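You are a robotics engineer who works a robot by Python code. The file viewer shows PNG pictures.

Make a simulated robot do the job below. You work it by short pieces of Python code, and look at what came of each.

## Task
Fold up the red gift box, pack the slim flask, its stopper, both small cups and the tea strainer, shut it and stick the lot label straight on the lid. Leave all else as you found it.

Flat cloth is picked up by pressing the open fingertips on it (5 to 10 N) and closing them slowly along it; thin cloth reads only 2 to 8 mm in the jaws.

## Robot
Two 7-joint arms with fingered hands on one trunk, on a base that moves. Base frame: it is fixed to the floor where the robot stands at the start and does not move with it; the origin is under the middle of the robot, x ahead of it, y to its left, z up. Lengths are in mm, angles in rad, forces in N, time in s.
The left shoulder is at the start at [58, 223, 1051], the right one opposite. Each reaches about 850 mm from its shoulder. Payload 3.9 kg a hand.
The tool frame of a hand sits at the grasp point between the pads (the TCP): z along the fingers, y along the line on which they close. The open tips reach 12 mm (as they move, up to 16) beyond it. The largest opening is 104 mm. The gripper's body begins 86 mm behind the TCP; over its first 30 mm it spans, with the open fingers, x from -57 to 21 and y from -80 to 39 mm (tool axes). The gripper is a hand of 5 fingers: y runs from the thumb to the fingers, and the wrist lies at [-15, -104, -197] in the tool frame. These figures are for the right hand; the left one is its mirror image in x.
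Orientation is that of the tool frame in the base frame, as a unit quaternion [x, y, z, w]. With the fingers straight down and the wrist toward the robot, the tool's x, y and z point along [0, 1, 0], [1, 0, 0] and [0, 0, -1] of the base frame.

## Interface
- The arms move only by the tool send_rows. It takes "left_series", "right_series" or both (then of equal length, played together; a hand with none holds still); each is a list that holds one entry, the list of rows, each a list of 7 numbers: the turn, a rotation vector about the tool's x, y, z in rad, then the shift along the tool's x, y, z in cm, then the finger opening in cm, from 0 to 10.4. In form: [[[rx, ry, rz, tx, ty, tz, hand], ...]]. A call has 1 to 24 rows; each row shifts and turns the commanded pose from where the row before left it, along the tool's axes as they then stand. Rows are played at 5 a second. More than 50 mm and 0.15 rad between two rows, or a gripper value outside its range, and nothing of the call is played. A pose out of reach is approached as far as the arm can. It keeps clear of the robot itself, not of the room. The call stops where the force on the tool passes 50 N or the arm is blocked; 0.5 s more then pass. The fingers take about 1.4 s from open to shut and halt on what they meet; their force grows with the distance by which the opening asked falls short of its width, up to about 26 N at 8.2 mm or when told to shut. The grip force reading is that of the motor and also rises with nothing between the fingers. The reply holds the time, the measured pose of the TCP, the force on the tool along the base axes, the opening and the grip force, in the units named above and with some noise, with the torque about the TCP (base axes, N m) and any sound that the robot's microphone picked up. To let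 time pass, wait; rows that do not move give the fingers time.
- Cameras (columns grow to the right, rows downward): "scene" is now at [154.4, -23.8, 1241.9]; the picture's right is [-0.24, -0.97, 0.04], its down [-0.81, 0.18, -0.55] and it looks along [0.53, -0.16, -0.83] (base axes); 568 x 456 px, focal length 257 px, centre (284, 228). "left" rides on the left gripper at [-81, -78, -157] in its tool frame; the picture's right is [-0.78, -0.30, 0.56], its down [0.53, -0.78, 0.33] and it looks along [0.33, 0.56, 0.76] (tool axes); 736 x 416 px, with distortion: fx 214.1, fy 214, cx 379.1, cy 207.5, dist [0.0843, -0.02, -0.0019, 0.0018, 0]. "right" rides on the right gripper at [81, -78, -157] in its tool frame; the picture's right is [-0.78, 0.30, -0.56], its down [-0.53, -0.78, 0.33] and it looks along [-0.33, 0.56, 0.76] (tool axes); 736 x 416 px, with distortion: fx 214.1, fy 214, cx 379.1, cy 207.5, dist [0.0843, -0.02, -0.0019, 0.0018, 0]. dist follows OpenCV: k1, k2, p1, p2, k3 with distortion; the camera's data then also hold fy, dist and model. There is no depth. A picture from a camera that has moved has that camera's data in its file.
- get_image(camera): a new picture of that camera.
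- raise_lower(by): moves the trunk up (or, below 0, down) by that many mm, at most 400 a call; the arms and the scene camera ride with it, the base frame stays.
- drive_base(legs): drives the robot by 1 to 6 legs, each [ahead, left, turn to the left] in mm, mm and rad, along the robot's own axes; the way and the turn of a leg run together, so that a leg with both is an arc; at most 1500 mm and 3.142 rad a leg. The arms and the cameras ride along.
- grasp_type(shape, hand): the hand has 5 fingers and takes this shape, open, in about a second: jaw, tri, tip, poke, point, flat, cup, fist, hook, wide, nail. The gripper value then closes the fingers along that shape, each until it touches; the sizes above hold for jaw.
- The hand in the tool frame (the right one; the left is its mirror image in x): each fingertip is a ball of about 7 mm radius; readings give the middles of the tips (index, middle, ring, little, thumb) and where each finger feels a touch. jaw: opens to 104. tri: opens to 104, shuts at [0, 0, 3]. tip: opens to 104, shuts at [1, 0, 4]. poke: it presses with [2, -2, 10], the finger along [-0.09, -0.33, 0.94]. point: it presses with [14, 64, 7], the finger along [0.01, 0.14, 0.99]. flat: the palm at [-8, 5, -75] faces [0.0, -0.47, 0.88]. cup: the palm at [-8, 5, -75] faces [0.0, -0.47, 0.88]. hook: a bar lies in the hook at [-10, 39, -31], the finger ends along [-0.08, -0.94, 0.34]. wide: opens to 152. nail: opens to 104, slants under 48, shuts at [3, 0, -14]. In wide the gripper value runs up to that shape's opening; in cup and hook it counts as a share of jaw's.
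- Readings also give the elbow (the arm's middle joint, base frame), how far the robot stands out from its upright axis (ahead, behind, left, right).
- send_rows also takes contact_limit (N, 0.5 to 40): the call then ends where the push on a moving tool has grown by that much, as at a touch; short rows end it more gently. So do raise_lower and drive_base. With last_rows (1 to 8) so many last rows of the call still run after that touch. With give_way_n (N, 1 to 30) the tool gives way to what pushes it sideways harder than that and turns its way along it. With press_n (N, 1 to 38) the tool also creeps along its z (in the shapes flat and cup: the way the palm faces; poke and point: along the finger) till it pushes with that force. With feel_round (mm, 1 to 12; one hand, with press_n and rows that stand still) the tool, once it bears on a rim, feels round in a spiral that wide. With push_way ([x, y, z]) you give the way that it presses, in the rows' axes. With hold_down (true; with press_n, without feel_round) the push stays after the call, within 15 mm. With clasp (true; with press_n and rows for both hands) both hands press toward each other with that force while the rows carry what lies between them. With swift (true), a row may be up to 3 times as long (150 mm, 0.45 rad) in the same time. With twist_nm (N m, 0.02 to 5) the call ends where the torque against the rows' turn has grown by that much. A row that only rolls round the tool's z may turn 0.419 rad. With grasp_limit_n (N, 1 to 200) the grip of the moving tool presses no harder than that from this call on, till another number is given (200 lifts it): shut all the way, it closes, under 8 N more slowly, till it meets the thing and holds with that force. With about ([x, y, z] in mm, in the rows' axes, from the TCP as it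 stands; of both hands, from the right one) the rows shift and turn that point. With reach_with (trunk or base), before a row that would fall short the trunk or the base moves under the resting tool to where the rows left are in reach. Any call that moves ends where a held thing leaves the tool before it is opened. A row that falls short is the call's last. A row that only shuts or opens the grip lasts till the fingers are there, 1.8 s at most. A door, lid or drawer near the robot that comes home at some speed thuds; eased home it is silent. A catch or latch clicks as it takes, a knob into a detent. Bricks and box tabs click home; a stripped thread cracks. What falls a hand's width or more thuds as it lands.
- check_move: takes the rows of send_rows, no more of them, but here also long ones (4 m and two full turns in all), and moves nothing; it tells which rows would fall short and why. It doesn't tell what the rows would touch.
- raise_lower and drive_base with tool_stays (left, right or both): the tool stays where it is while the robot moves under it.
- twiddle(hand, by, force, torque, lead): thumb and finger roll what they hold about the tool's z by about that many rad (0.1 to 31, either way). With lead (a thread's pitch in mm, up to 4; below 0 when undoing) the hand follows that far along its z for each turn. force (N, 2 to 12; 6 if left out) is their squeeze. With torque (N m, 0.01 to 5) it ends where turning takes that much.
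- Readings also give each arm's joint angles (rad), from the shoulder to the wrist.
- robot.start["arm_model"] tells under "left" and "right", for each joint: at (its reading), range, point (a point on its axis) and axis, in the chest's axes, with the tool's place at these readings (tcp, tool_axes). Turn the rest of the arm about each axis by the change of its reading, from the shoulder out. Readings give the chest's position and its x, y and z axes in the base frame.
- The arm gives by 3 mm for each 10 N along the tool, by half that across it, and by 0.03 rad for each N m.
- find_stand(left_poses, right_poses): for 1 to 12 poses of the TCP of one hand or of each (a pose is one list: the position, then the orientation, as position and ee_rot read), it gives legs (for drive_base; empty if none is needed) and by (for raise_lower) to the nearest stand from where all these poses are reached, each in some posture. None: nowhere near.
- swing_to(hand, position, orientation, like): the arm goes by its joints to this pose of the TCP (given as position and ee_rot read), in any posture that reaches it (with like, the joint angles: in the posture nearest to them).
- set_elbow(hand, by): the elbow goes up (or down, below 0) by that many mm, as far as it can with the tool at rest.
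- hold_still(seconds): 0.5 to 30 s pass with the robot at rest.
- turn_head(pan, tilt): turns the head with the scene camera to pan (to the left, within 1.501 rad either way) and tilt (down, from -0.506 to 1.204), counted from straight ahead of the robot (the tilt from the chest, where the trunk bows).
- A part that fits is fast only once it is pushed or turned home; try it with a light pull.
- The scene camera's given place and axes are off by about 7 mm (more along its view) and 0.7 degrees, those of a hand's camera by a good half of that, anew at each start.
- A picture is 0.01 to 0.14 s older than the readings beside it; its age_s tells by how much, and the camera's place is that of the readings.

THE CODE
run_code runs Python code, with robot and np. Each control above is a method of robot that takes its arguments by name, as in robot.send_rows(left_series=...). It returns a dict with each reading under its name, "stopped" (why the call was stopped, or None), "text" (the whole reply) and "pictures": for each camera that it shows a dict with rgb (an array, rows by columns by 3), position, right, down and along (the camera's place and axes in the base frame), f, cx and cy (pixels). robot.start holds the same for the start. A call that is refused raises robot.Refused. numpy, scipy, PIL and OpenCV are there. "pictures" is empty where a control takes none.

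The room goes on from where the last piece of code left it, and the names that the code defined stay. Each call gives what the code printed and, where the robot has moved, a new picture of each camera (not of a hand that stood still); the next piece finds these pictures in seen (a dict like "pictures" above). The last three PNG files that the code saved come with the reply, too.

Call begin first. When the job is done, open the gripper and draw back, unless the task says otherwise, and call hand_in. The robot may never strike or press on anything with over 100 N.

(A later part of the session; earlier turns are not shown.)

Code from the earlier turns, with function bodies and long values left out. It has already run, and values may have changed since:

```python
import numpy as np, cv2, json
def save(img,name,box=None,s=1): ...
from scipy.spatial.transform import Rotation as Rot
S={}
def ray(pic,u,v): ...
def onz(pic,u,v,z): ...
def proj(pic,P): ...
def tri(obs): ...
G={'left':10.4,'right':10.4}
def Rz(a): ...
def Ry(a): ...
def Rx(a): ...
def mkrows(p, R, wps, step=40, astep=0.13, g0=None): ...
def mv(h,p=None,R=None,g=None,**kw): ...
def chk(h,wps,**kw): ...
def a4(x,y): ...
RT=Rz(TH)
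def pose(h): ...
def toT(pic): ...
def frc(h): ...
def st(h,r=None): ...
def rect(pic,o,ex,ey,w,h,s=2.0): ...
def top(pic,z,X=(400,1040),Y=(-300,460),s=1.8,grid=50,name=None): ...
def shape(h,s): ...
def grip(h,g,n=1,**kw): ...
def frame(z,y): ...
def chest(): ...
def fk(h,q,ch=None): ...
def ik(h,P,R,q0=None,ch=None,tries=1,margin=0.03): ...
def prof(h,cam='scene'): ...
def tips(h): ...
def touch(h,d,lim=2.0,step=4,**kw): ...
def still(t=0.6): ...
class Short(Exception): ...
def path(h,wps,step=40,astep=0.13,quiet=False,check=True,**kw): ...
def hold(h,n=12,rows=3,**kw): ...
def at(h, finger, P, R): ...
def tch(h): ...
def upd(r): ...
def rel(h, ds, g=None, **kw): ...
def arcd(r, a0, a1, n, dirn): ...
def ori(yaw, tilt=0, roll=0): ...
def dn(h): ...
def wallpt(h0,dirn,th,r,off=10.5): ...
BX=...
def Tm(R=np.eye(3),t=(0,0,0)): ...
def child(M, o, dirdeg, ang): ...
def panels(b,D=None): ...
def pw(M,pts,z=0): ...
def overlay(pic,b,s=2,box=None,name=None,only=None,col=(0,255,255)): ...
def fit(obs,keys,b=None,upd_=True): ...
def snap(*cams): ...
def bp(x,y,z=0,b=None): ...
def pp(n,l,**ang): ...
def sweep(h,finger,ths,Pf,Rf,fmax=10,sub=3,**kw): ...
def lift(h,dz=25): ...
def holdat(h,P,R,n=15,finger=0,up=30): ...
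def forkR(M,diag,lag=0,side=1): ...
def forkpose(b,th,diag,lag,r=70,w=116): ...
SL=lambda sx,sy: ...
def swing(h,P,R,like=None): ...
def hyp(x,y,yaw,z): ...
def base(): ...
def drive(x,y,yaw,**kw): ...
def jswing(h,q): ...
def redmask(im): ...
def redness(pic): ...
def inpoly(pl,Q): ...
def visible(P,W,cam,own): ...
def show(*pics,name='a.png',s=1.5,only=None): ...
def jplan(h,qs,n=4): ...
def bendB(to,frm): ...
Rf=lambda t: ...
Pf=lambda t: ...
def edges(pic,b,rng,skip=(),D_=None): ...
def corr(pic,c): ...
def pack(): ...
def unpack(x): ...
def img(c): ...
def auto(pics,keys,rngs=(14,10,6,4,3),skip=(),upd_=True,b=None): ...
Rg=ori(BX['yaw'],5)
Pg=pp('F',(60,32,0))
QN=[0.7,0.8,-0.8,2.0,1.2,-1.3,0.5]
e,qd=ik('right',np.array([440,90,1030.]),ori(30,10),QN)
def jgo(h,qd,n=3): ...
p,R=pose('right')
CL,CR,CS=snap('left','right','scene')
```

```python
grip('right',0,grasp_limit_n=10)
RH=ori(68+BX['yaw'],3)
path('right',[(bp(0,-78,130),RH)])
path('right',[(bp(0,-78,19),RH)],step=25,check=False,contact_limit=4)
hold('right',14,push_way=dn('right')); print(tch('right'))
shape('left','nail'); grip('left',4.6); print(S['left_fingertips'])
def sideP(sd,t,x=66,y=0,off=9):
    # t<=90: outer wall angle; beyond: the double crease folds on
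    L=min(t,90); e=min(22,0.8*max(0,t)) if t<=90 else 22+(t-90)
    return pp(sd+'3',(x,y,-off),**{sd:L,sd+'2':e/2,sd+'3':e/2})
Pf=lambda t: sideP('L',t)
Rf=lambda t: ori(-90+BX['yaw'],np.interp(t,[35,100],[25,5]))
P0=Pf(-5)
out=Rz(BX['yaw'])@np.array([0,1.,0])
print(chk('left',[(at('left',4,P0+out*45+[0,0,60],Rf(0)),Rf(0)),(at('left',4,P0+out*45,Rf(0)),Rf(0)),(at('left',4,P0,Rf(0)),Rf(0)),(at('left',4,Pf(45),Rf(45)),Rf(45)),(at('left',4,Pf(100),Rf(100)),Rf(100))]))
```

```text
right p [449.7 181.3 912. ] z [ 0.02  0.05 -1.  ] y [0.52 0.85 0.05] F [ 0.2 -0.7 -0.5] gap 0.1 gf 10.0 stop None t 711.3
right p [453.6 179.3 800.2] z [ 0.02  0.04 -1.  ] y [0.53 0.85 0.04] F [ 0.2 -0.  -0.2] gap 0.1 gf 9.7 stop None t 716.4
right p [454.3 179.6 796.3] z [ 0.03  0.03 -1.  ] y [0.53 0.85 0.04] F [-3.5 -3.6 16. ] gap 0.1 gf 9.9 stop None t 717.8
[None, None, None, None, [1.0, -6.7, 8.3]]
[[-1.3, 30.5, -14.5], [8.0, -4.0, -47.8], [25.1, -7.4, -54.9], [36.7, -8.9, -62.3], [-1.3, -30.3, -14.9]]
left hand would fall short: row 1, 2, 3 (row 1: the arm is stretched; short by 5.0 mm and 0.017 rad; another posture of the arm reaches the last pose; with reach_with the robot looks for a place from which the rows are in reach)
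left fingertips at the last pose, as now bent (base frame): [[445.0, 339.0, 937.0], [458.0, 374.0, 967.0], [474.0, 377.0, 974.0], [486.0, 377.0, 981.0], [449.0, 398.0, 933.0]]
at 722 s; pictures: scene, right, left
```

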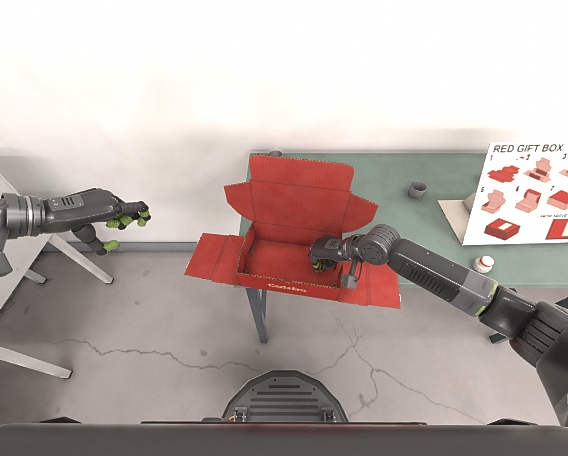

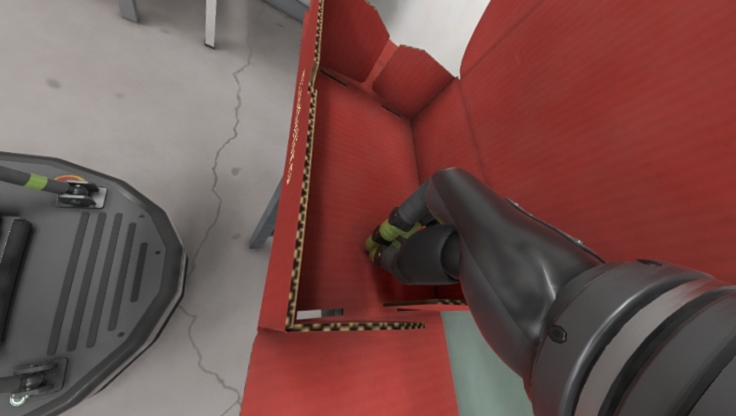

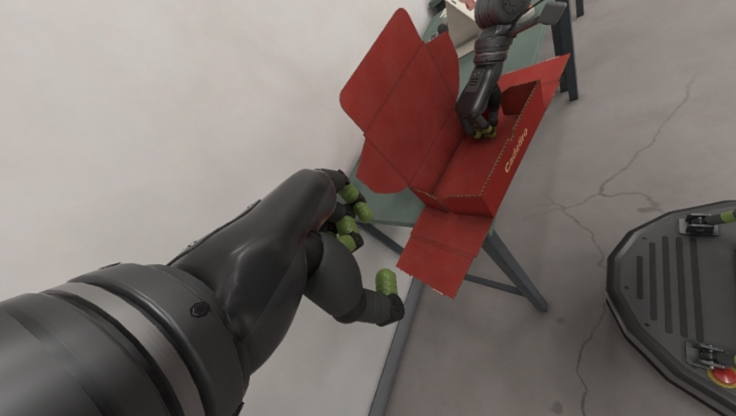

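```python
lift('right',22)
r=upd(robot.raise_lower(by=-90,tool_stays='both')); print(r['stopped'],chest()[0])
drive(70,300,-5,tool_stays='both')
path('right',[(bp(0,-78,19),RH)],step=25,check=False,contact_limit=4)
hold('right',14,push_way=dn('right')); print(tch('right'))
CL,CR,CS=snap('left','right','scene'); auto([CL,CR,CS],['x','y','yaw','B','F'])
P0=Pf(-5)
path('left',[(at('left',4,P0+out*45+[0,0,60],Rf(0)),Rf(0)),(at('left',4,P0+out*40,Rf(0)),Rf(0))])
path('left',[(at('left',4,P0,Rf(0)),Rf(0))],step=10,contact_limit=3); print(tips('left')[[0,4]],P0)
```

```text
None [  13.841  277.618 1151.2  ]
base [ 75.6 294.   -5.3] None
right p [451.7 179.9 799.2] z [ 0.03  0.04 -1.  ] y [0.53 0.85 0.05] F [ 1.  -1.   0.7] gap 0.1 gf 9.9 stop None t 729.7
right p [450.2 180.1 794.5] z [ 0.04  0.05 -1.  ] y [0.53 0.85 0.06] F [-2.3 -4.2 16.7] gap 0.1 gf 10.1 stop None t 730.8
[None, None, None, None, [-0.8, -1.6, 6.8]]
x=464.1(0.1) y=257.9(0.2) yaw=-9.5(0.0) B=86.9(0.1) F=88.2(0.2) n 727 med 0.7
   > right_touch: [-, -, -, -, [-0.4, -0.9, 6.1]]
left p [515.3 549.2 757.7] z [-0.07 -0.42 -0.91] y [-0.15 -0.89  0.42] F [-0.   0.6  1.3] gap 45.8 gf 0.1 stop None t 733.3
   > left_touch: [[-4.1, 27.4, -6.0], -, -, -, [-1.0, -24.0, -16.2]]
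   > right_touch: [-, -, -, -, [0.3, -0.9, 6.8]]
left p [510.5 523.4 761.4] z [-0.07 -0.42 -0.9 ] y [-0.15 -0.89  0.43] F [-0.2  2.8  1.7] gap 45.8 gf 0.0 stop stopped in row 5 (left hand): the force on the tool changed by as much as was asked; the commanded pose now lies on the row's line, as far along as the tool got t 735.3
[[505.519 502.525 787.495]
 [515.056 557.062 762.117]] [511.482 541.57  758.938]
at 735 s; pictures: scene, left
```

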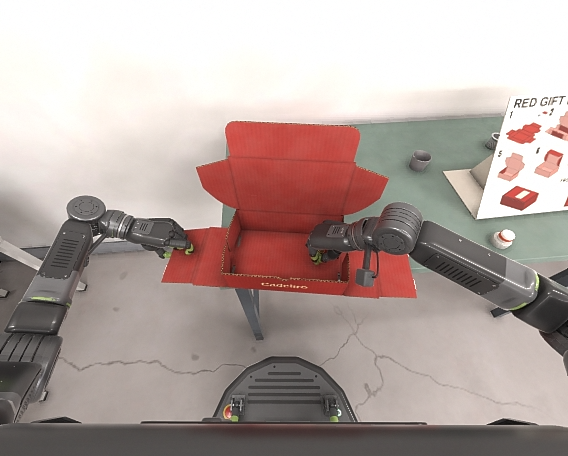

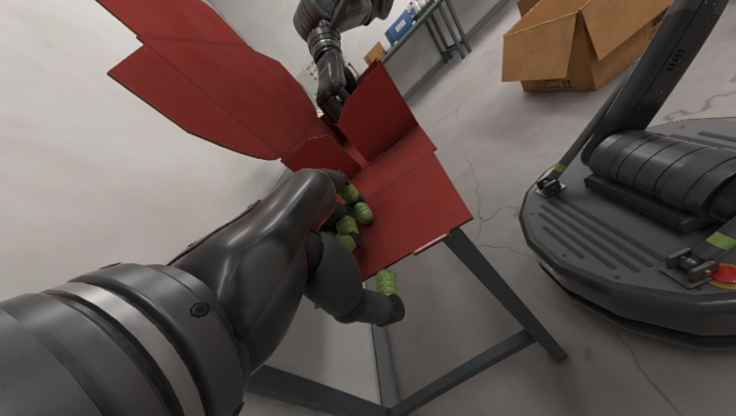

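```python
Rf=lambda t: ori(-90+BX['yaw'],np.interp(t,[0,35,100],[36,25,5]))
P0=Pf(0)+[0,0,-8]
path('left',[(at('left',4,P0+out*35,Rf(0)),Rf(0))],step=15)
path('left',[(at('left',4,P0,Rf(0)),Rf(0))],step=10,contact_limit=2.5); print(tips('left')[[0,4]],P0)
```

```text
> right_touch: [-, -, -, -, [-0.7, -1.7, 7.4]]
left p [513.3 544.7 766.7] z [-0.09 -0.58 -0.81] y [-0.13 -0.8   0.58] F [-0.6  0.1  0.4] gap 45.5 gf 0.0 stop None t 736.3
   > right_touch: [-, -, -, -, [0.3, -1.8, 7.4]]
left p [506.4 509.6 772.2] z [-0.1  -0.58 -0.81] y [-0.14 -0.8   0.59] F [-0.9  1.1 -0.3] gap 45.5 gf 0.0 stop None t 738.1
[[502.228 493.147 800.594]
 [511.092 542.766 766.527]] [511.709 542.929 764.5  ]
at 738 s; pictures: scene, left
```

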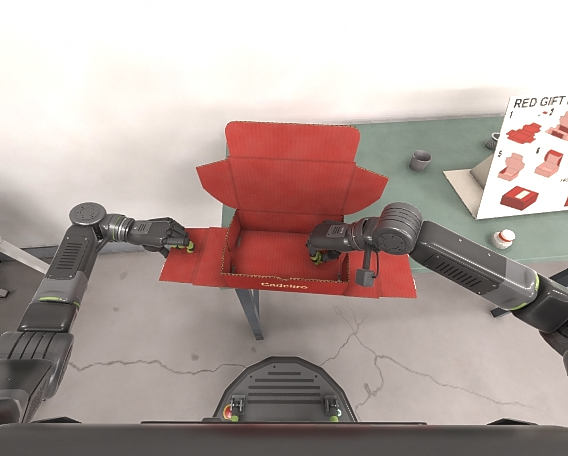

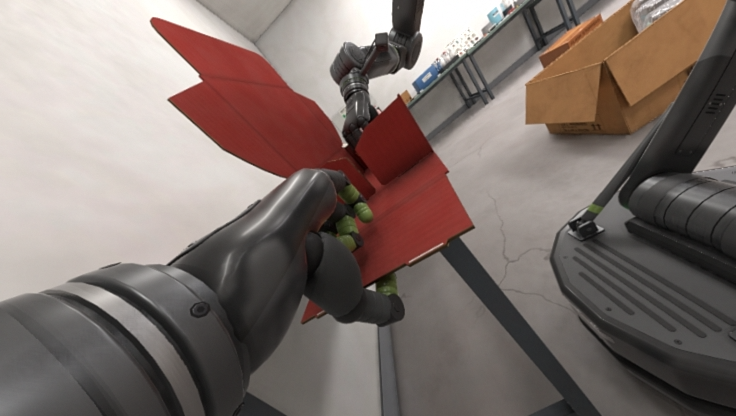

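```python
r=sweep('left',4,[0,12,28,44,60],Pf,Rf,sub=4)
CL,CR,CS=snap('left','right','scene'); BX.update(L=60,L2=11,L3=11); auto([CL,CR,CS],['L','L2','L3']); show(CL,CR)
```

```text
12 [511. 538. 815.] err 3 F [ 0.5 -0.5 -1.1] [(4, [-0.6, -25.1, -18.9])] oth [-3.  -1.9 13.6] 
28 [508. 515. 870.] err 1 F [-0.3  0.3 -1.3] [(4, [-1.2, -24.2, -16.8])] oth [-3.4 -1.6 13.5] 
44 [503. 488. 901.] err 2 F [-0.6  1.6 -0.6] [(4, [0.4, -23.7, -15.6])] oth [-2.7 -1.3 12.7] 
60 [495. 448. 925.] err 2 F [ 1.1 -0.1 -0.7] [(4, [-1.1, -23.4, -13.5])] oth [-3.3 -1.5 13.3] 
L=61.1(0.1) L2=4.1(0.3) L3=16.1(0.4) n 409 med 1.0
at 744 s; pictures: scene, left, a.png
```

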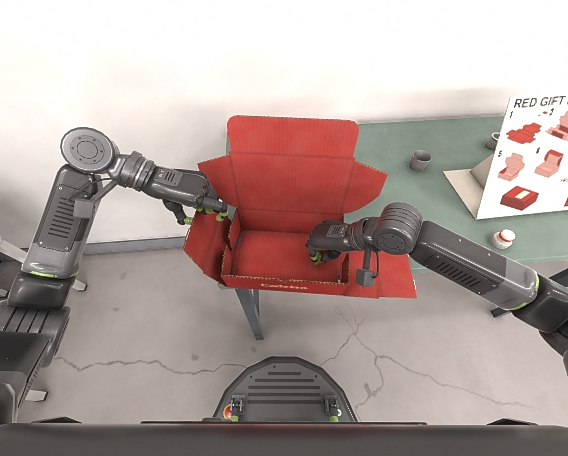

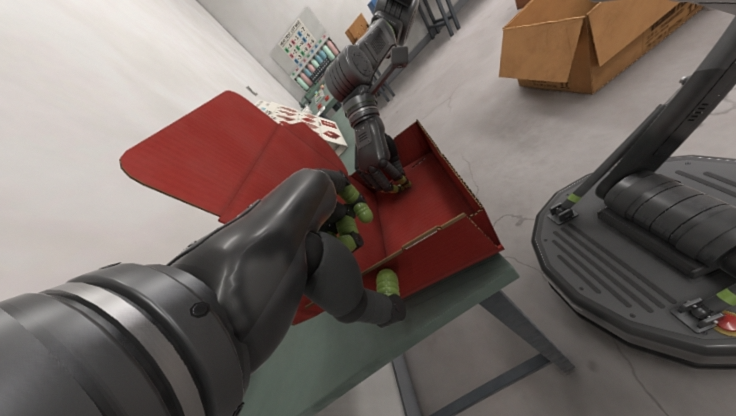

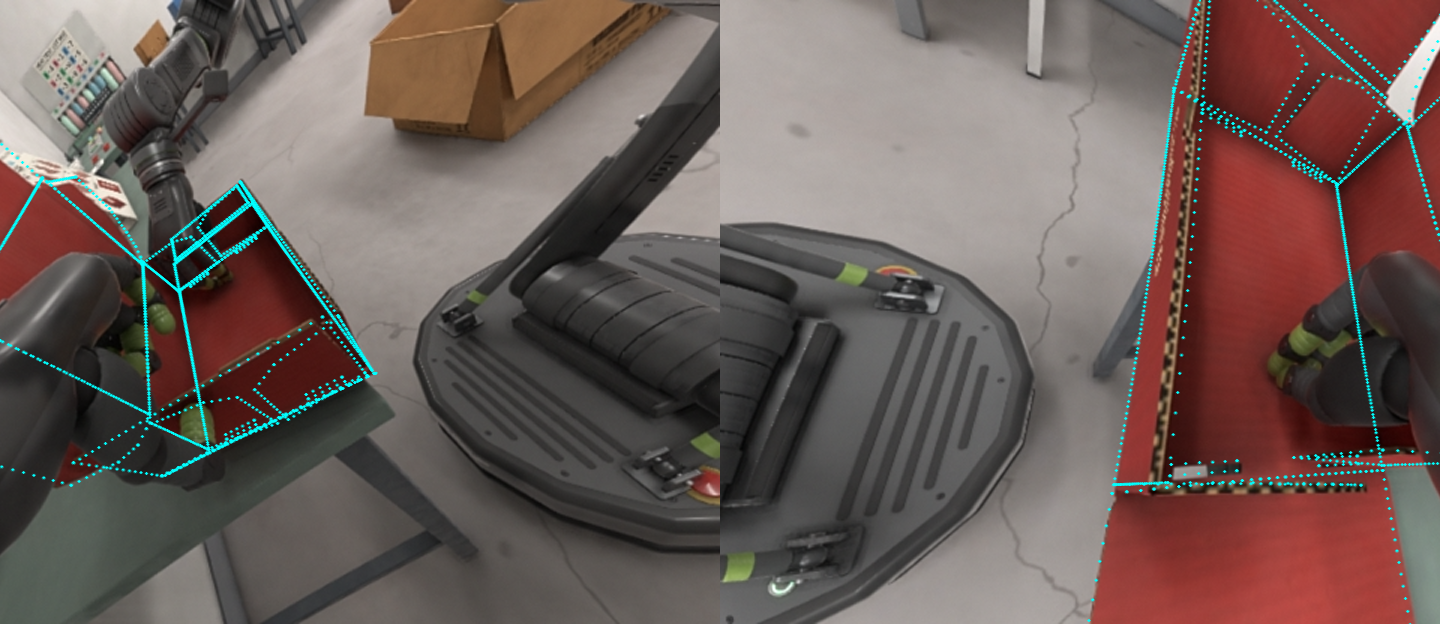

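```python
r=sweep('left',4,[60,75,90,105,125],Pf,Rf,sub=4,fmax=6)
CL,CR,CS=snap('left','right','scene'); BX.update(L=90,L2=28,L3=28,FL=90,BL=90); auto([CL,CR,CS],['x','y','yaw','F','B','L','L3']); show(CL,CR)
```

```text
75 [490. 411. 935.] err 1 F [ 0.7  1.2 -0.4] [(4, [0.2, -24.8, -11.7])] oth [-2.5 -1.2 14. ] 
90 [483. 371. 935.] err 1 F [-0.1  1.6  0.1] [(4, [1.5, -26.1, -5.7])] oth [-2.4 -1.1 13.7] 
105 [479. 355. 931.] err 2 F [-0.6  1.9  0.4] [(4, [2.8, -24.6, -5.6])] oth [-1.1 -0.8 12.8] 
125 [478. 336. 915.] err 2 F [0.6 1.6 2. ] [(4, [3.4, -25.5, -5.6])] oth [-2.8 -1.  13.3] 
x=464.1(0.1) y=258.6(0.1) yaw=-8.9(0.1) F=85.4(0.2) B=83.3(0.1) L=90.1(0.1) L3=30.9(0.3) n 478 med 0.6
at 749 s; pictures: scene, left, a.png
```

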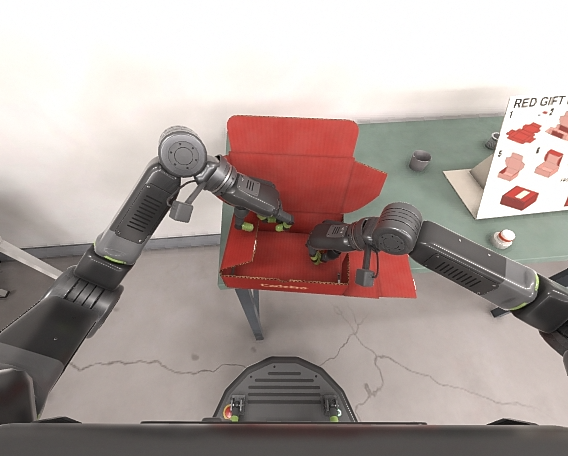

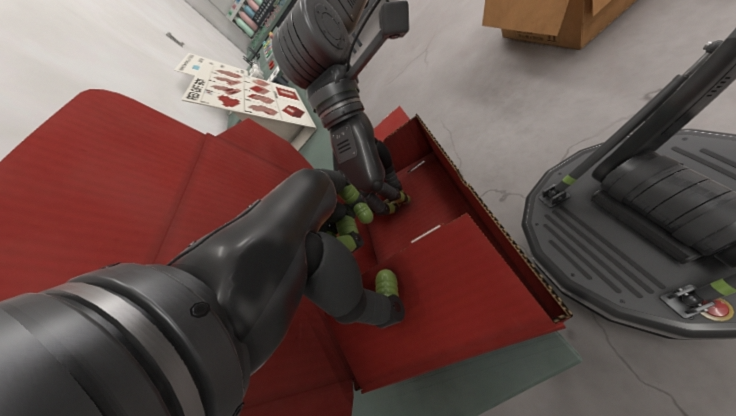

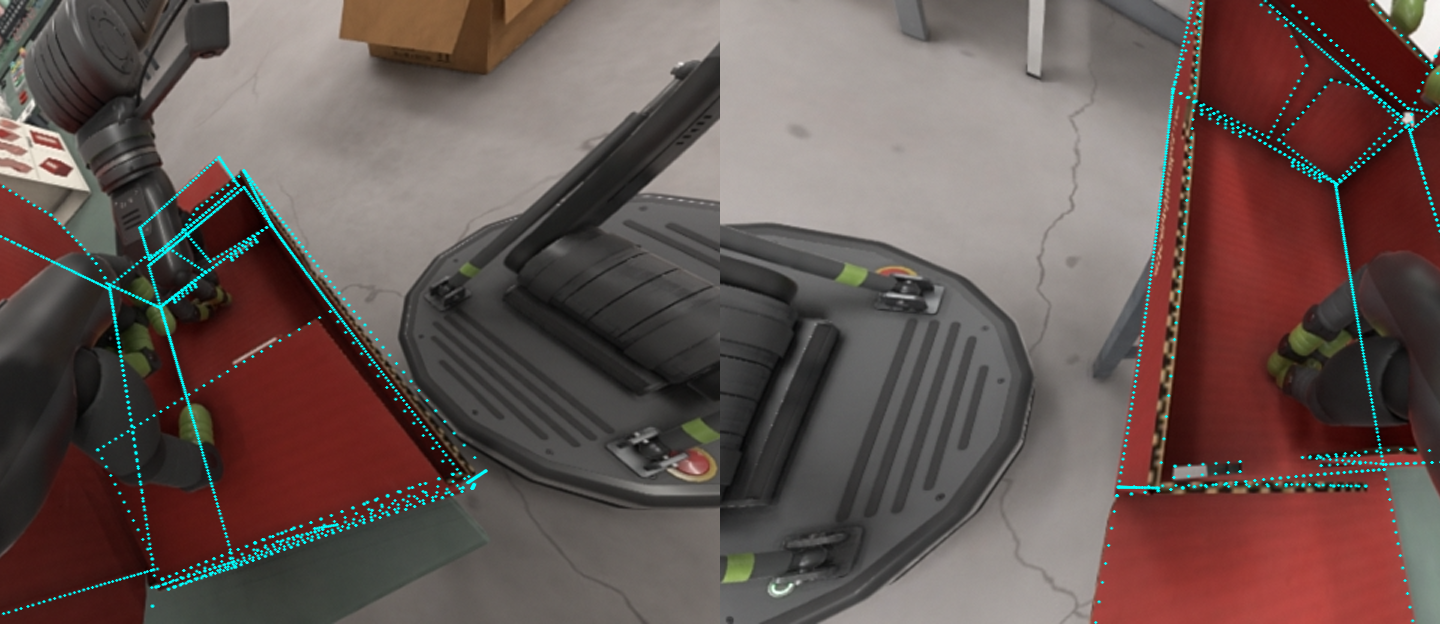

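```python
Rf=lambda t: ori(-90+BX['yaw'],np.interp(t,[0,35,100,125,150],[36,25,5,5,-2]))
r=sweep('left',4,[125,138,150],Pf,Rf,sub=3,fmax=6)
r=sweep('left',4,[150,125,100,82,68,52],Pf,Rf,sub=3,fmax=6)
p,R=pose('left'); path('left',[(p+out*25+[0,0,10],R),(p+out*30+[0,0,70],R),(p+out*120+[0,0,80],R)],step=25)
CL,CR,CS=snap('left','right','scene'); BX.update(L=65,L2=16,L3=16); auto([CL,CR,CS],['x','y','yaw','F','B','L','L3'],rngs=(25,16,10,6,4)); show(CL,CS)
```

```text
138 [475. 323. 899.] err 3 F [0.3 1.  1. ] [(4, [2.0, -24.7, -7.4])] oth [-1.9 -0.2 13.2] 
150 [473. 320. 889.] err 2 F [-1.1 -0.3  2.8] [(4, [2.1, -26.4, -5.4])] oth [-1.2  0.  13.5] 
125 [475. 336. 911.] err 3 F [1.4 0.8 1.2] [(4, [3.2, -25.5, -5.4])] oth [-2.2 -1.1 13.2] 
100 [480. 359. 932.] err 1 F [1.2 0.5 0.9] [(4, [3.2, -25.2, -5.3])] oth [-2.1 -0.2 12.9] 
82 [487. 394. 938.] err 2 F [ 0.   0.1 -0.3] None oth [-2.8 -0.5 14.1] 
68 [492. 431. 932.] err 1 F [-0.2  0.1  0.6] None oth [-2.7 -0.4 13.9] 
52 [496. 469. 914.] err 2 F [ 0.2 -0.3 -0.4] None oth [-0.8 -0.6 13.7] 
left p [512.9 553.  990.7] z [-0.05 -0.33 -0.94] y [-0.15 -0.93  0.34] F [-0.6 -0.2  0.3] gap 44.1 gf 0.1 stop None t 760.4
x=464.1(0.1) y=258.3(0.2) yaw=-9.3(0.1) F=85.5(0.2) B=83.1(0.1) L=56.5(0.2) L3=18.8(0.4) n 563 med 0.5
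at 760 s; pictures: scene, left, a.png
```

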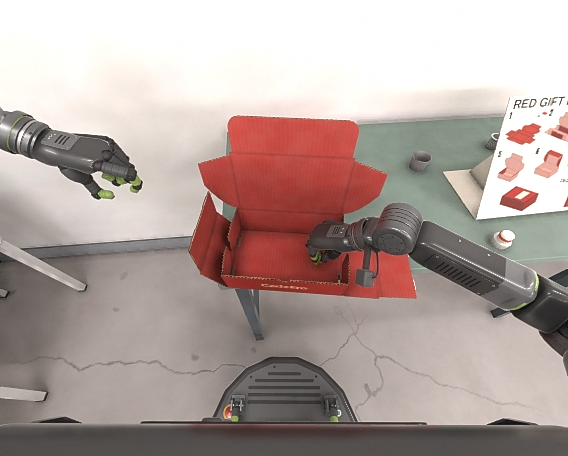

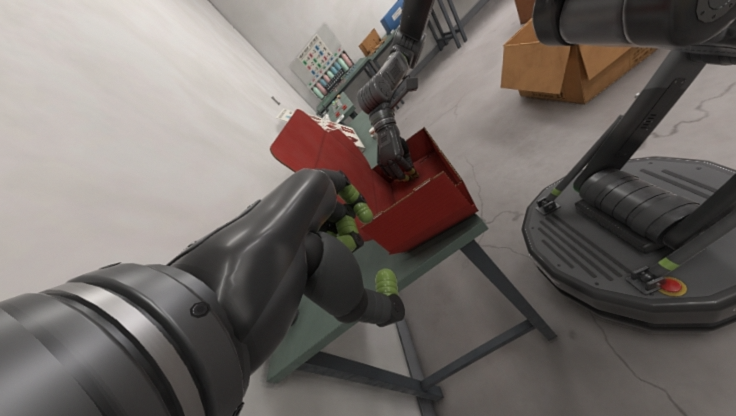

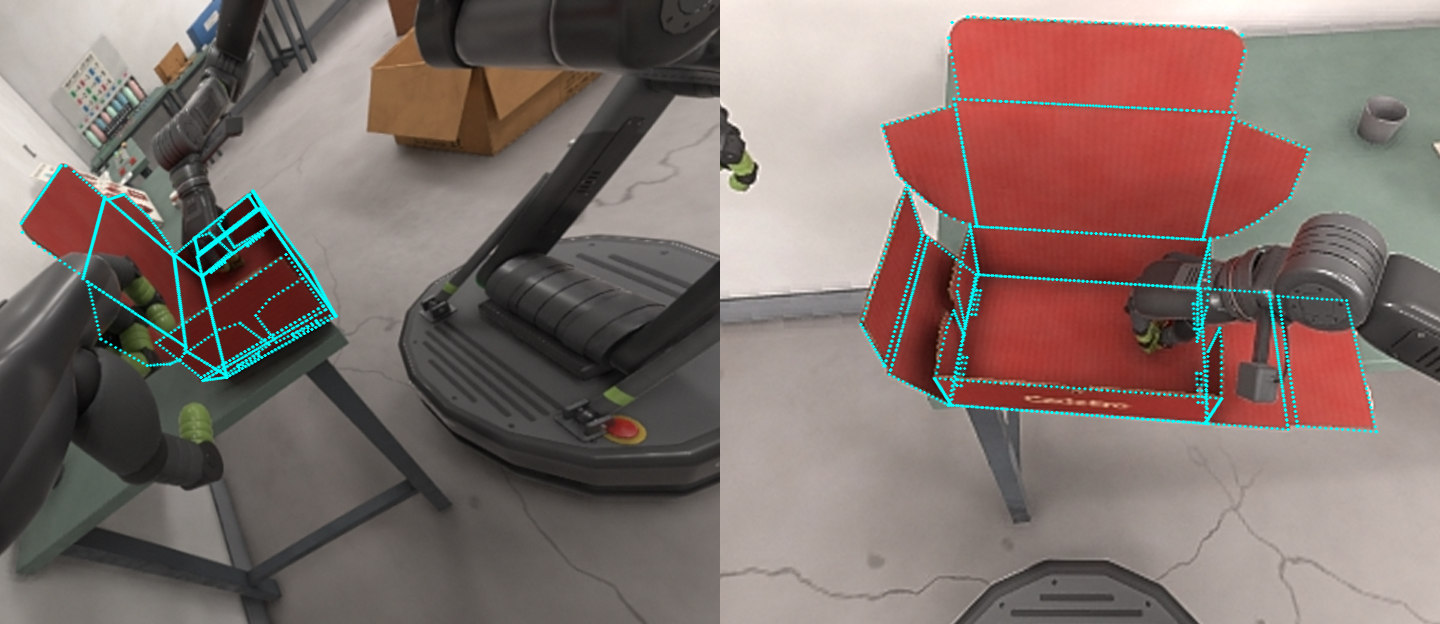

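```python
shape('left','jaw'); grip('left',9.0); print(S['left_fingertips'])
def jawpose(sd,t,L0=56,p0=35,x=60,bxm=3):
    s=1 if sd=='L' else -1
    t0=57-(90-L0)
    L=min(90,90-(57-t)); psi=t if t>=57 else p0+max(0,t-t0)*(57-p0)/(57-t0)
    P=pp(sd+'3',(x,-s*bxm,-9),**{sd:L,sd+'2':psi/2,sd+'3':psi/2})
    tilt=np.interp(t,[23,57,75,90],[35,20,8,0]); gap=np.interp(t,[23,57,75,90,110,135,150,165,180],[90,80,71,66,62,54,44,30,15])
    R=ori(-90*s+BX['yaw'],tilt)
    return P-R@np.array([11*s,gap/2+7,3.7]),R,gap/10
def jawseq(h,sd,ts,sub=3,fmax=9,**kw):
    o='left' if h=='right' else 'right'
    for a,b in zip(ts[:-1],ts[1:]):
        g=jawpose(sd,b,**kw)[2]; gm=(g+G[h])/2 if abs(g-G[h])>0.7 else g
        wps=[jawpose(sd,t,**kw)[:2]+(gm if i<sub-1 else g,) for i,t in enumerate(np.linspace(a,b,sub+1)[1:])]
        p,R=pose(h); rows=mkrows(p,R,wps)+[[0,0,0,0,0,0,g]]*2; G[h]=g
        r=upd(robot.send_rows(**{h+'_series':[rows]}))
        t=tch(h); t=[i for i,x in enumerate(t) if x] if t else None
        M=panels(BX)['base'][0]; tp=(tips(h)-M[:3,3])@M[:3,:3]
        print(b,'mid u,h',(133-abs(tp[1,1])).round(),tp[1,2].round(),'thumb',(133-abs(tp[4,1])).round(),tp[4,2].round(),'gap',S[h+'_finger_gap'],'gf',S[h+'_gripper_force'],'F',frc(h).round(1),t,'oth',frc(o).round(1),r['stopped'] or '',*[l for l in r['text'].split('\n') if 'sound' in l or 'click' in l])
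        if r['stopped'] or np.linalg.norm(frc(h))>fmax: print('BREAK');break
P,R,g=jawpose('L',15)
path('left',[(P+out*25+[0,0,40],R),(P,R)],step=25)
jawseq('left','L',[15,35,57,75,90,110])
CL,CR,CS=snap('left','right','scene'); BX.update(L=90,L2=55,L3=55); auto([CL,CR,CS],['x','y','yaw','F','B','L','L3']); show(CL,CR)
```

```text
[[-6.1, 52.1, 3.7], [11.1, 51.8, 3.9], [26.8, 51.5, 0.4], [41.5, 49.4, -14.8], [0.2, -51.6, 3.2]]
left p [496.8 506.6 881.7] z [-0.1  -0.57 -0.82] y [-0.13 -0.81  0.58] F [-0.1  0.5 -0.1] gap 90.1 gf 0.1 stop None t 764.5
35 mid u,h -18.0 144.0 thumb -107.0 94.0 gap 87.6 gf 0.1 F [ 0.5 -0.4 -0.1] None oth [-1.9 -1.9 12.9] 
57 mid u,h 50.0 130.0 thumb -38.0 98.0 gap 82.0 gf 0.0 F [-0.1  1.   1. ] [0, 1] oth [-1.6 -0.6 12.4] 
75 mid u,h 61.0 111.0 thumb -25.0 100.0 gap 69.3 gf 0.1 F [-0.8  0.8  0.3] [1] oth [-1.7 -1.1 12.7] 
90 mid u,h 68.0 96.0 thumb -13.0 96.0 gap 64.9 gf 0.0 F [-1.5  1.   1.8] [1] oth [-1.  -0.5 13.1] 
110 mid u,h 68.0 74.0 thumb -9.0 74.0 gap 62.4 gf 0.1 F [0.8 0.7 1.4] [1] oth [-2.6  0.1 13.4] 
x=464.0(0.1) y=258.2(0.2) yaw=-9.1(0.1) F=85.7(0.3) B=83.4(0.1) L=89.2(0.2) L3=57.4(0.5) n 485 med 0.5
at 771 s; pictures: scene, left, a.png
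```

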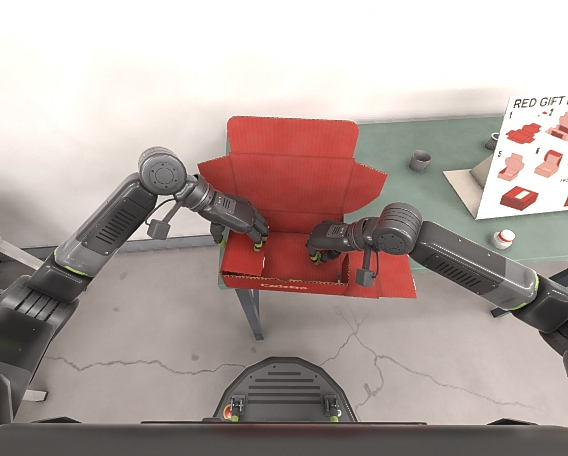

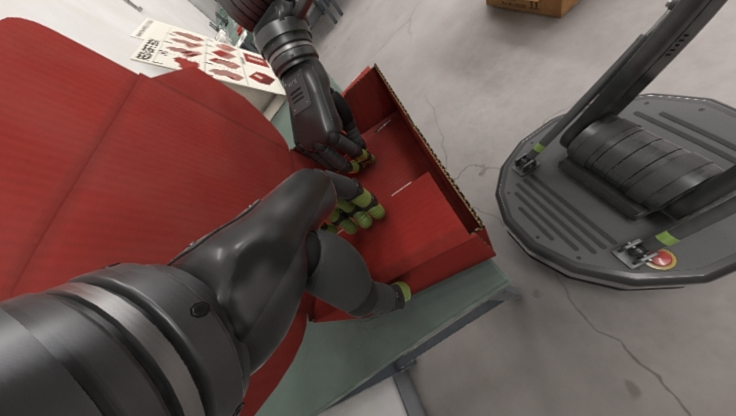

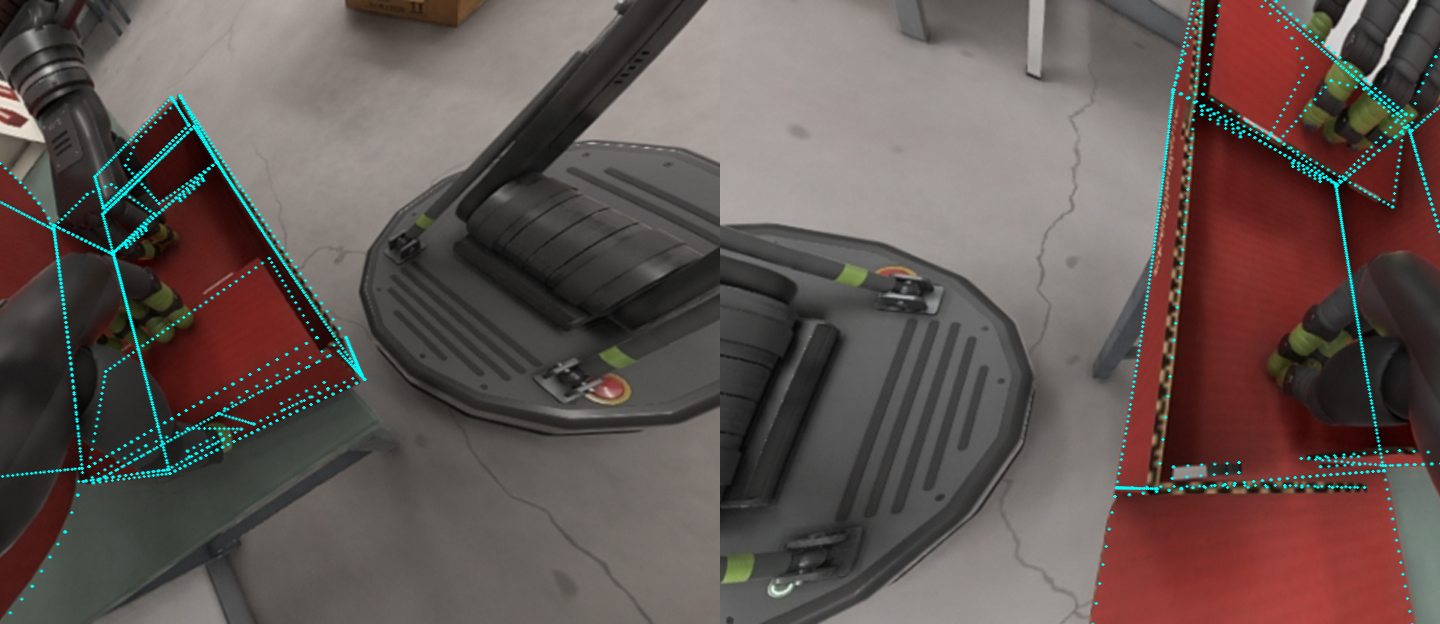

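```python
jawseq('left','L',[110,123,135,150,163])
CL,CR,CS=snap('left','right','scene'); BX.update(L=90,L2=81,L3=81); auto([CL,CR,CS],['x','y','yaw','F','B','L','L3']); save(CR['rgb'],'a.png',(260,0,500,200),4)
```

```text
123 mid u,h 62.0 62.0 thumb -8.0 61.0 gap 53.7 gf 0.5 F [-0.4  1.1  2.9] [1, 4] oth [-3.6  0.  12.7] 
135 mid u,h 60.0 48.0 thumb -10.0 48.0 gap 53.7 gf 0.0 F [-0.9  0.1  1.7] [0, 1] oth [-2.  -0.7 12.9] 
150 mid u,h 45.0 34.0 thumb -8.0 35.0 gap 37.8 gf 1.9 F [-0.6  0.1  2. ] [0, 1, 4] oth [-1.9  0.3 13.1] 
163 mid u,h 36.0 27.0 thumb -7.0 29.0 gap 32.2 gf 9.8 F [-0.4  2.8  0.5] [0, 4] oth [-2.1 -1.3 14.4] 
x=464.5(0.1) y=258.0(0.2) yaw=-9.2(0.1) F=86.7(0.2) B=84.8(0.1) L=87.5(0.6) L3=79.7(9.9) n 465 med 0.6
at 777 s; pictures: scene, left, a.png
```

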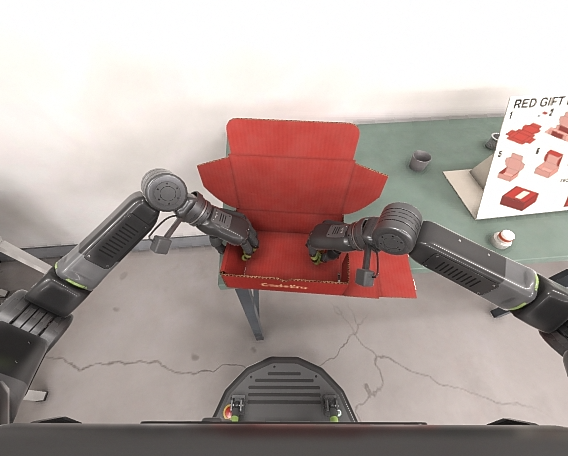

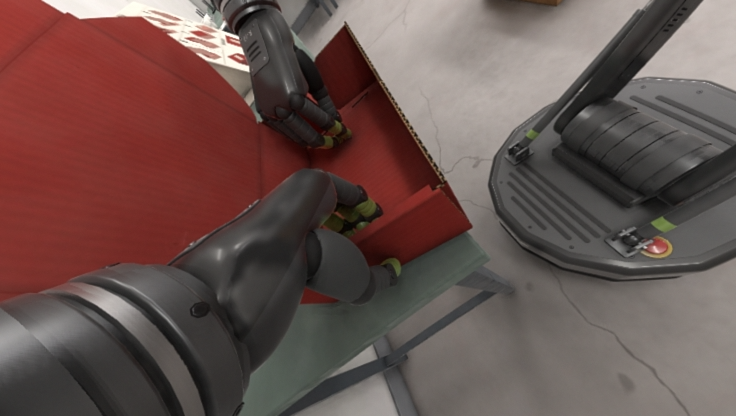

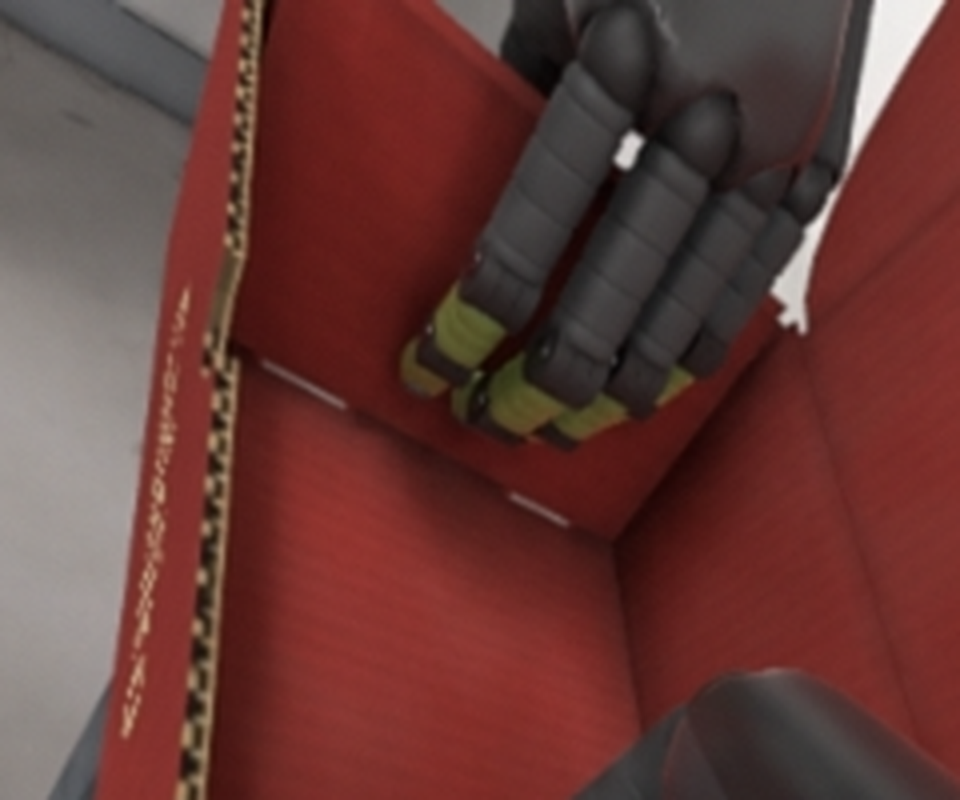

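```python
def squeeze(h,sd,gs,hh=26):
    s=1 if sd=='L' else -1;o='left' if h=='right' else 'right'
    for g in gs:
        R=ori(-90*s+BX['yaw'],0); gg=max(g,13)
        P=bp(3-11,s*(133+1.5-gg/2),hh+3.7)
        p,R0=pose(h); rows=mkrows(p,R0,[((p+P)/2,R,g/10),(P,R,g/10)])+[[0,0,0,0,0,0,g/10]]*3; G[h]=g/10
        r=upd(robot.send_rows(**{h+'_series':[rows]}))
        t=tch(h); t=[i for i,x in enumerate(t) if x] if t else None
        M=panels(BX)['base'][0]; tp=(tips(h)-M[:3,3])@M[:3,:3]
        print(g,'u',(133-abs(tp[:,1])).round(),'gap',S[h+'_finger_gap'],'gf',S[h+'_gripper_force'],'F',frc(h).round(1),t,'oth',frc(o).round(1),r['stopped'] or '',[l for l in r['text'].split('\n') if not any(l.startswith(k) for k in('time','left_','right_','trunk','robot x','stands','chest','head','left j','right j'))])
        if r['stopped'] or np.linalg.norm(frc(h))>14: print('BREAK');break
squeeze('left','L',[24,18,12,7])
CR=snap('right'); save(CR['rgb'],'a.png',(260,0,500,200),4)
```

```text
24 u [30. 32. 31. 30. -8.] gap 25.7 gf 6.5 F [-1.7  1.7  2.7] [0, 1, 2, 4] oth [-1.8 -0.6 12.3]  []
18 u [27. 28. 27. 27. -8.] gap 23.5 gf 17.6 F [-2.4  3.6  2.1] [0, 1, 2, 4] oth [-2.2 -2.  14.8]  []
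12 u [21. 22. 22. 21. -8.] gap 20.4 gf 26.4 F [-2.4 -0.2 -0.3] [0, 1, 2, 4] oth [-1.5 -0.5 14.6]  []
7 u [20. 21. 20. 21. -8.] gap 19.5 gf 26.1 F [-1.1  1.9  1.8] [0, 1, 2, 4] oth [-2.6 -2.3 14.7]  []
at 783 s; pictures: scene, left, a.png
```

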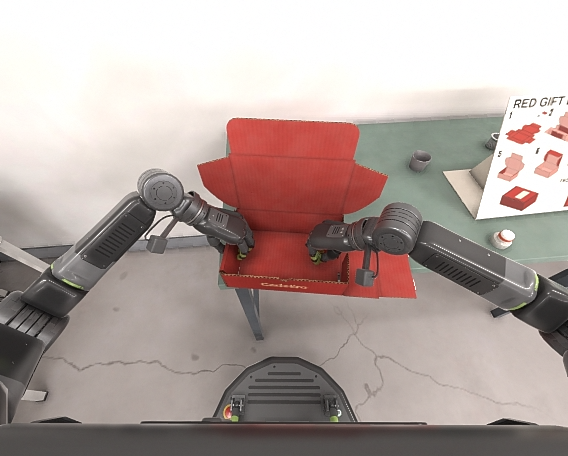

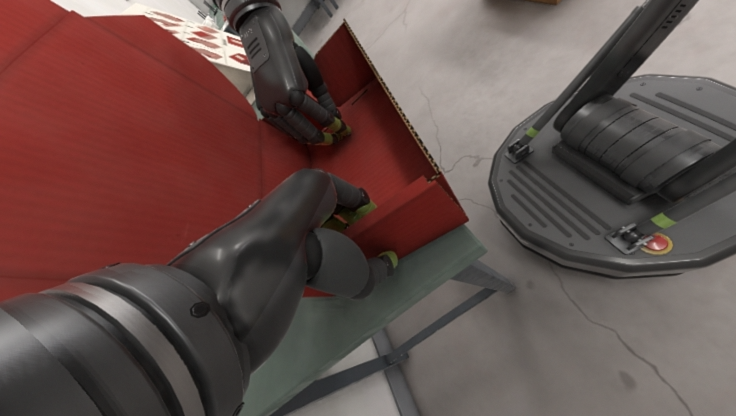

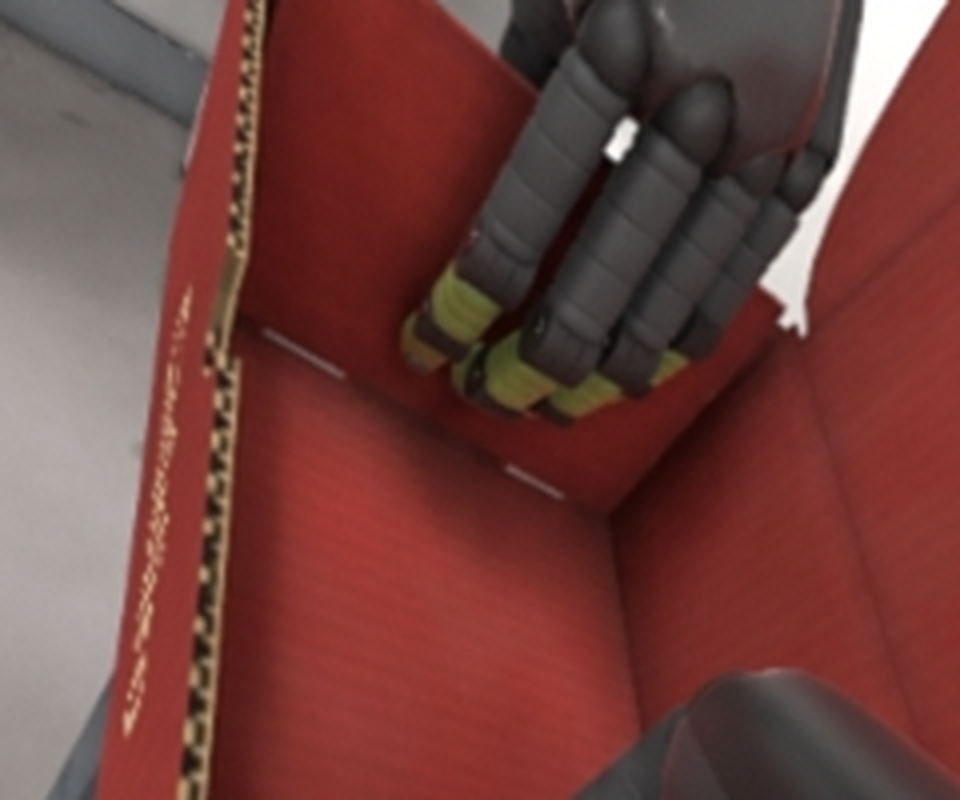

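```python
print(tch('left'),S['left_fingertips'])
squeeze('left','L',[28])
squeeze('left','L',[28],hh=13)
squeeze('left','L',[20,12,0],hh=13)
print(tch('left'),S['left_fingertips'])
CR=snap('right'); save(CR['rgb'],'a.png',(260,0,500,200),4)
```

```text
[[-6.9, 11.3, 4.0], [11.4, 11.7, 3.4], [27.1, 11.7, 1.7], None, [-0.6, -6.9, 1.2]] [[-7.2, 16.7, 2.4], [10.7, 17.5, 2.1], [27.5, 16.2, 0.3], [43.0, 16.9, -12.0], [0.3, -12.2, 1.9]]
28 u [28. 28. 32. 32. -8.] gap 27.9 gf 0.1 F [-0.4  6.   0.1] [4] oth [-1.8 -2.8 14.7]  []
28 u [28. 28. 31. 32. -7.] gap 28.7 gf 0.1 F [ 2.6 11.9  6.4] [4] oth [-2.7 -3.9 15.5]  []
20 u [26. 27. 25. 27. -7.] gap 22.3 gf 5.6 F [3.2 6.9 4.2] [4] oth [-1.7 -2.6 14.6]  []
12 u [18. 18. 18. 23. -7.] gap 18.0 gf 25.6 F [ 2.2  9.5 -0.2] [0, 1, 2, 4] oth [-2.6 -4.5 14.9] stopped in row 2 (left hand): the held thing left the tool; the commanded pose is now the measured one ['stopped in row 2 (left hand): the held thing left the tool; the commanded pose is now the measured one']
BREAK
[[-5.1, 6.0, 2.4], [10.5, 7.6, 2.3], [28.1, 6.4, -0.8], None, [1.0, -7.2, 1.6]] [[-4.5, 11.5, 2.4], [10.7, 12.0, 1.5], [28.4, 11.9, -1.3], [43.5, 16.4, -12.2], [1.9, -13.9, 0.6]]
at 789 s; pictures: scene, left, a.png
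```

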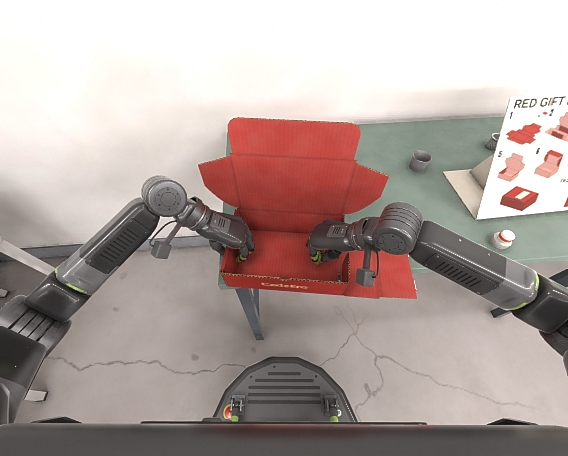

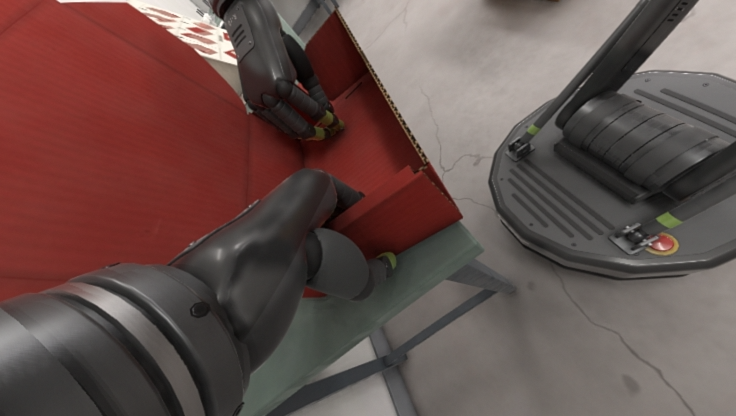

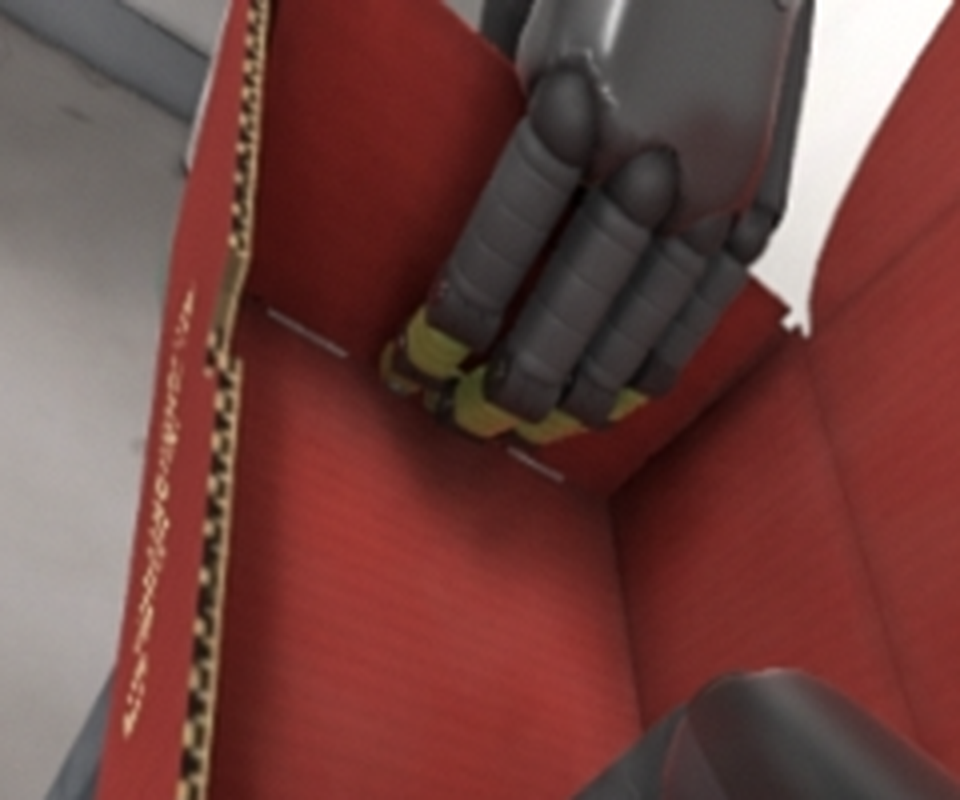

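```python
def extra(r): return [l for l in r['text'].split('\n') if not any(l.startswith(k) for k in('time','left_','right_','trunk','robot x','stands','chest','head','left j','right j'))]
r=rel('left',[out*1.0,out*1.0,[0,0,0],[0,0,0]],g=0); st('left'); print(extra(r),r.keys())
print(tch('left'),S['left_fingertips'])
r=grip('left',4.0); print(extra(r))
p,R=pose('left'); path('left',[(p+[0,0,110],R),(p+out*110+[0,0,130],R)],step=20)
CL,CR,CS=snap('left','right','scene'); BX.update(L=90,L2=90,L3=90); auto([CL,CR,CS],['x','y','yaw','F','B','L'])
save(np.hstack([cv2.resize(CR['rgb'][0:200,260:500],None,fx=3.2,fy=3.2,interpolation=cv2.INTER_CUBIC),overlay(CR,BX,3.2,(260,0,500,200),only=['base','L3'])]),'a.png')
```

```text
left p [477.3 384.6 795.7] z [ 0. -0. -1.] y [-0.16 -0.99  0.  ] F [ 1.7  8.4 -0.3] gap 9.3 gf 25.7 stop None t 790.5
[] dict_keys(['stopped', 'text', 'time_s', 'left_position', 'left_ee_rot', 'left_contact_force', 'left_mean force', 'left_ft_torque', 'left_finger_gap', 'left_gripper_force', 'left_shape', 'left_fingertips', 'left_touch', 'left_joint angles', 'left_elbow', 'right_position', 'right_ee_rot', 'right_contact_force', 'right_mean force', 'right_still pressing with', 'right_ft_torque', 'right_finger_gap', 'right_gripper_force', 'right_shape', 'right_fingertips', 'right_touch', 'right_joint angles', 'right_elbow', "left joints allow a turn about the tool's z of", 'trunk travel left (down, up)', 'robot x, y, heading', 'stands out', 'chest position', 'chest axes', 'head pan, tilt', 'pictures'])
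[[-6.1, 3.9, 2.3], [11.3, 4.0, 1.6], [27.1, 4.0, -0.2], None, [-0.5, -5.3, 2.2]] [[-6.1, 8.1, 2.3], [11.3, 8.5, 2.3], [27.4, 10.0, -0.6], [43.3, 10.9, -12.2], [0.3, -10.3, 0.9]]
['heard: click, click']
   > right_touch: [-, -, -, -, [-1.3, -0.7, 6.5]]
left p [493.2 489.1 926.6] z [-0.   -0.01 -1.  ] y [-0.16 -0.99  0.01] F [ 0.3 -0.4  0.2] gap 37.9 gf 0.0 stop None t 794.7
x=464.9(0.1) y=255.9(0.2) yaw=-9.6(0.1) F=86.7(0.2) B=85.1(0.1) L=88.2(0.4) n 581 med 0.5
at 795 s; pictures: scene, left, a.png
```

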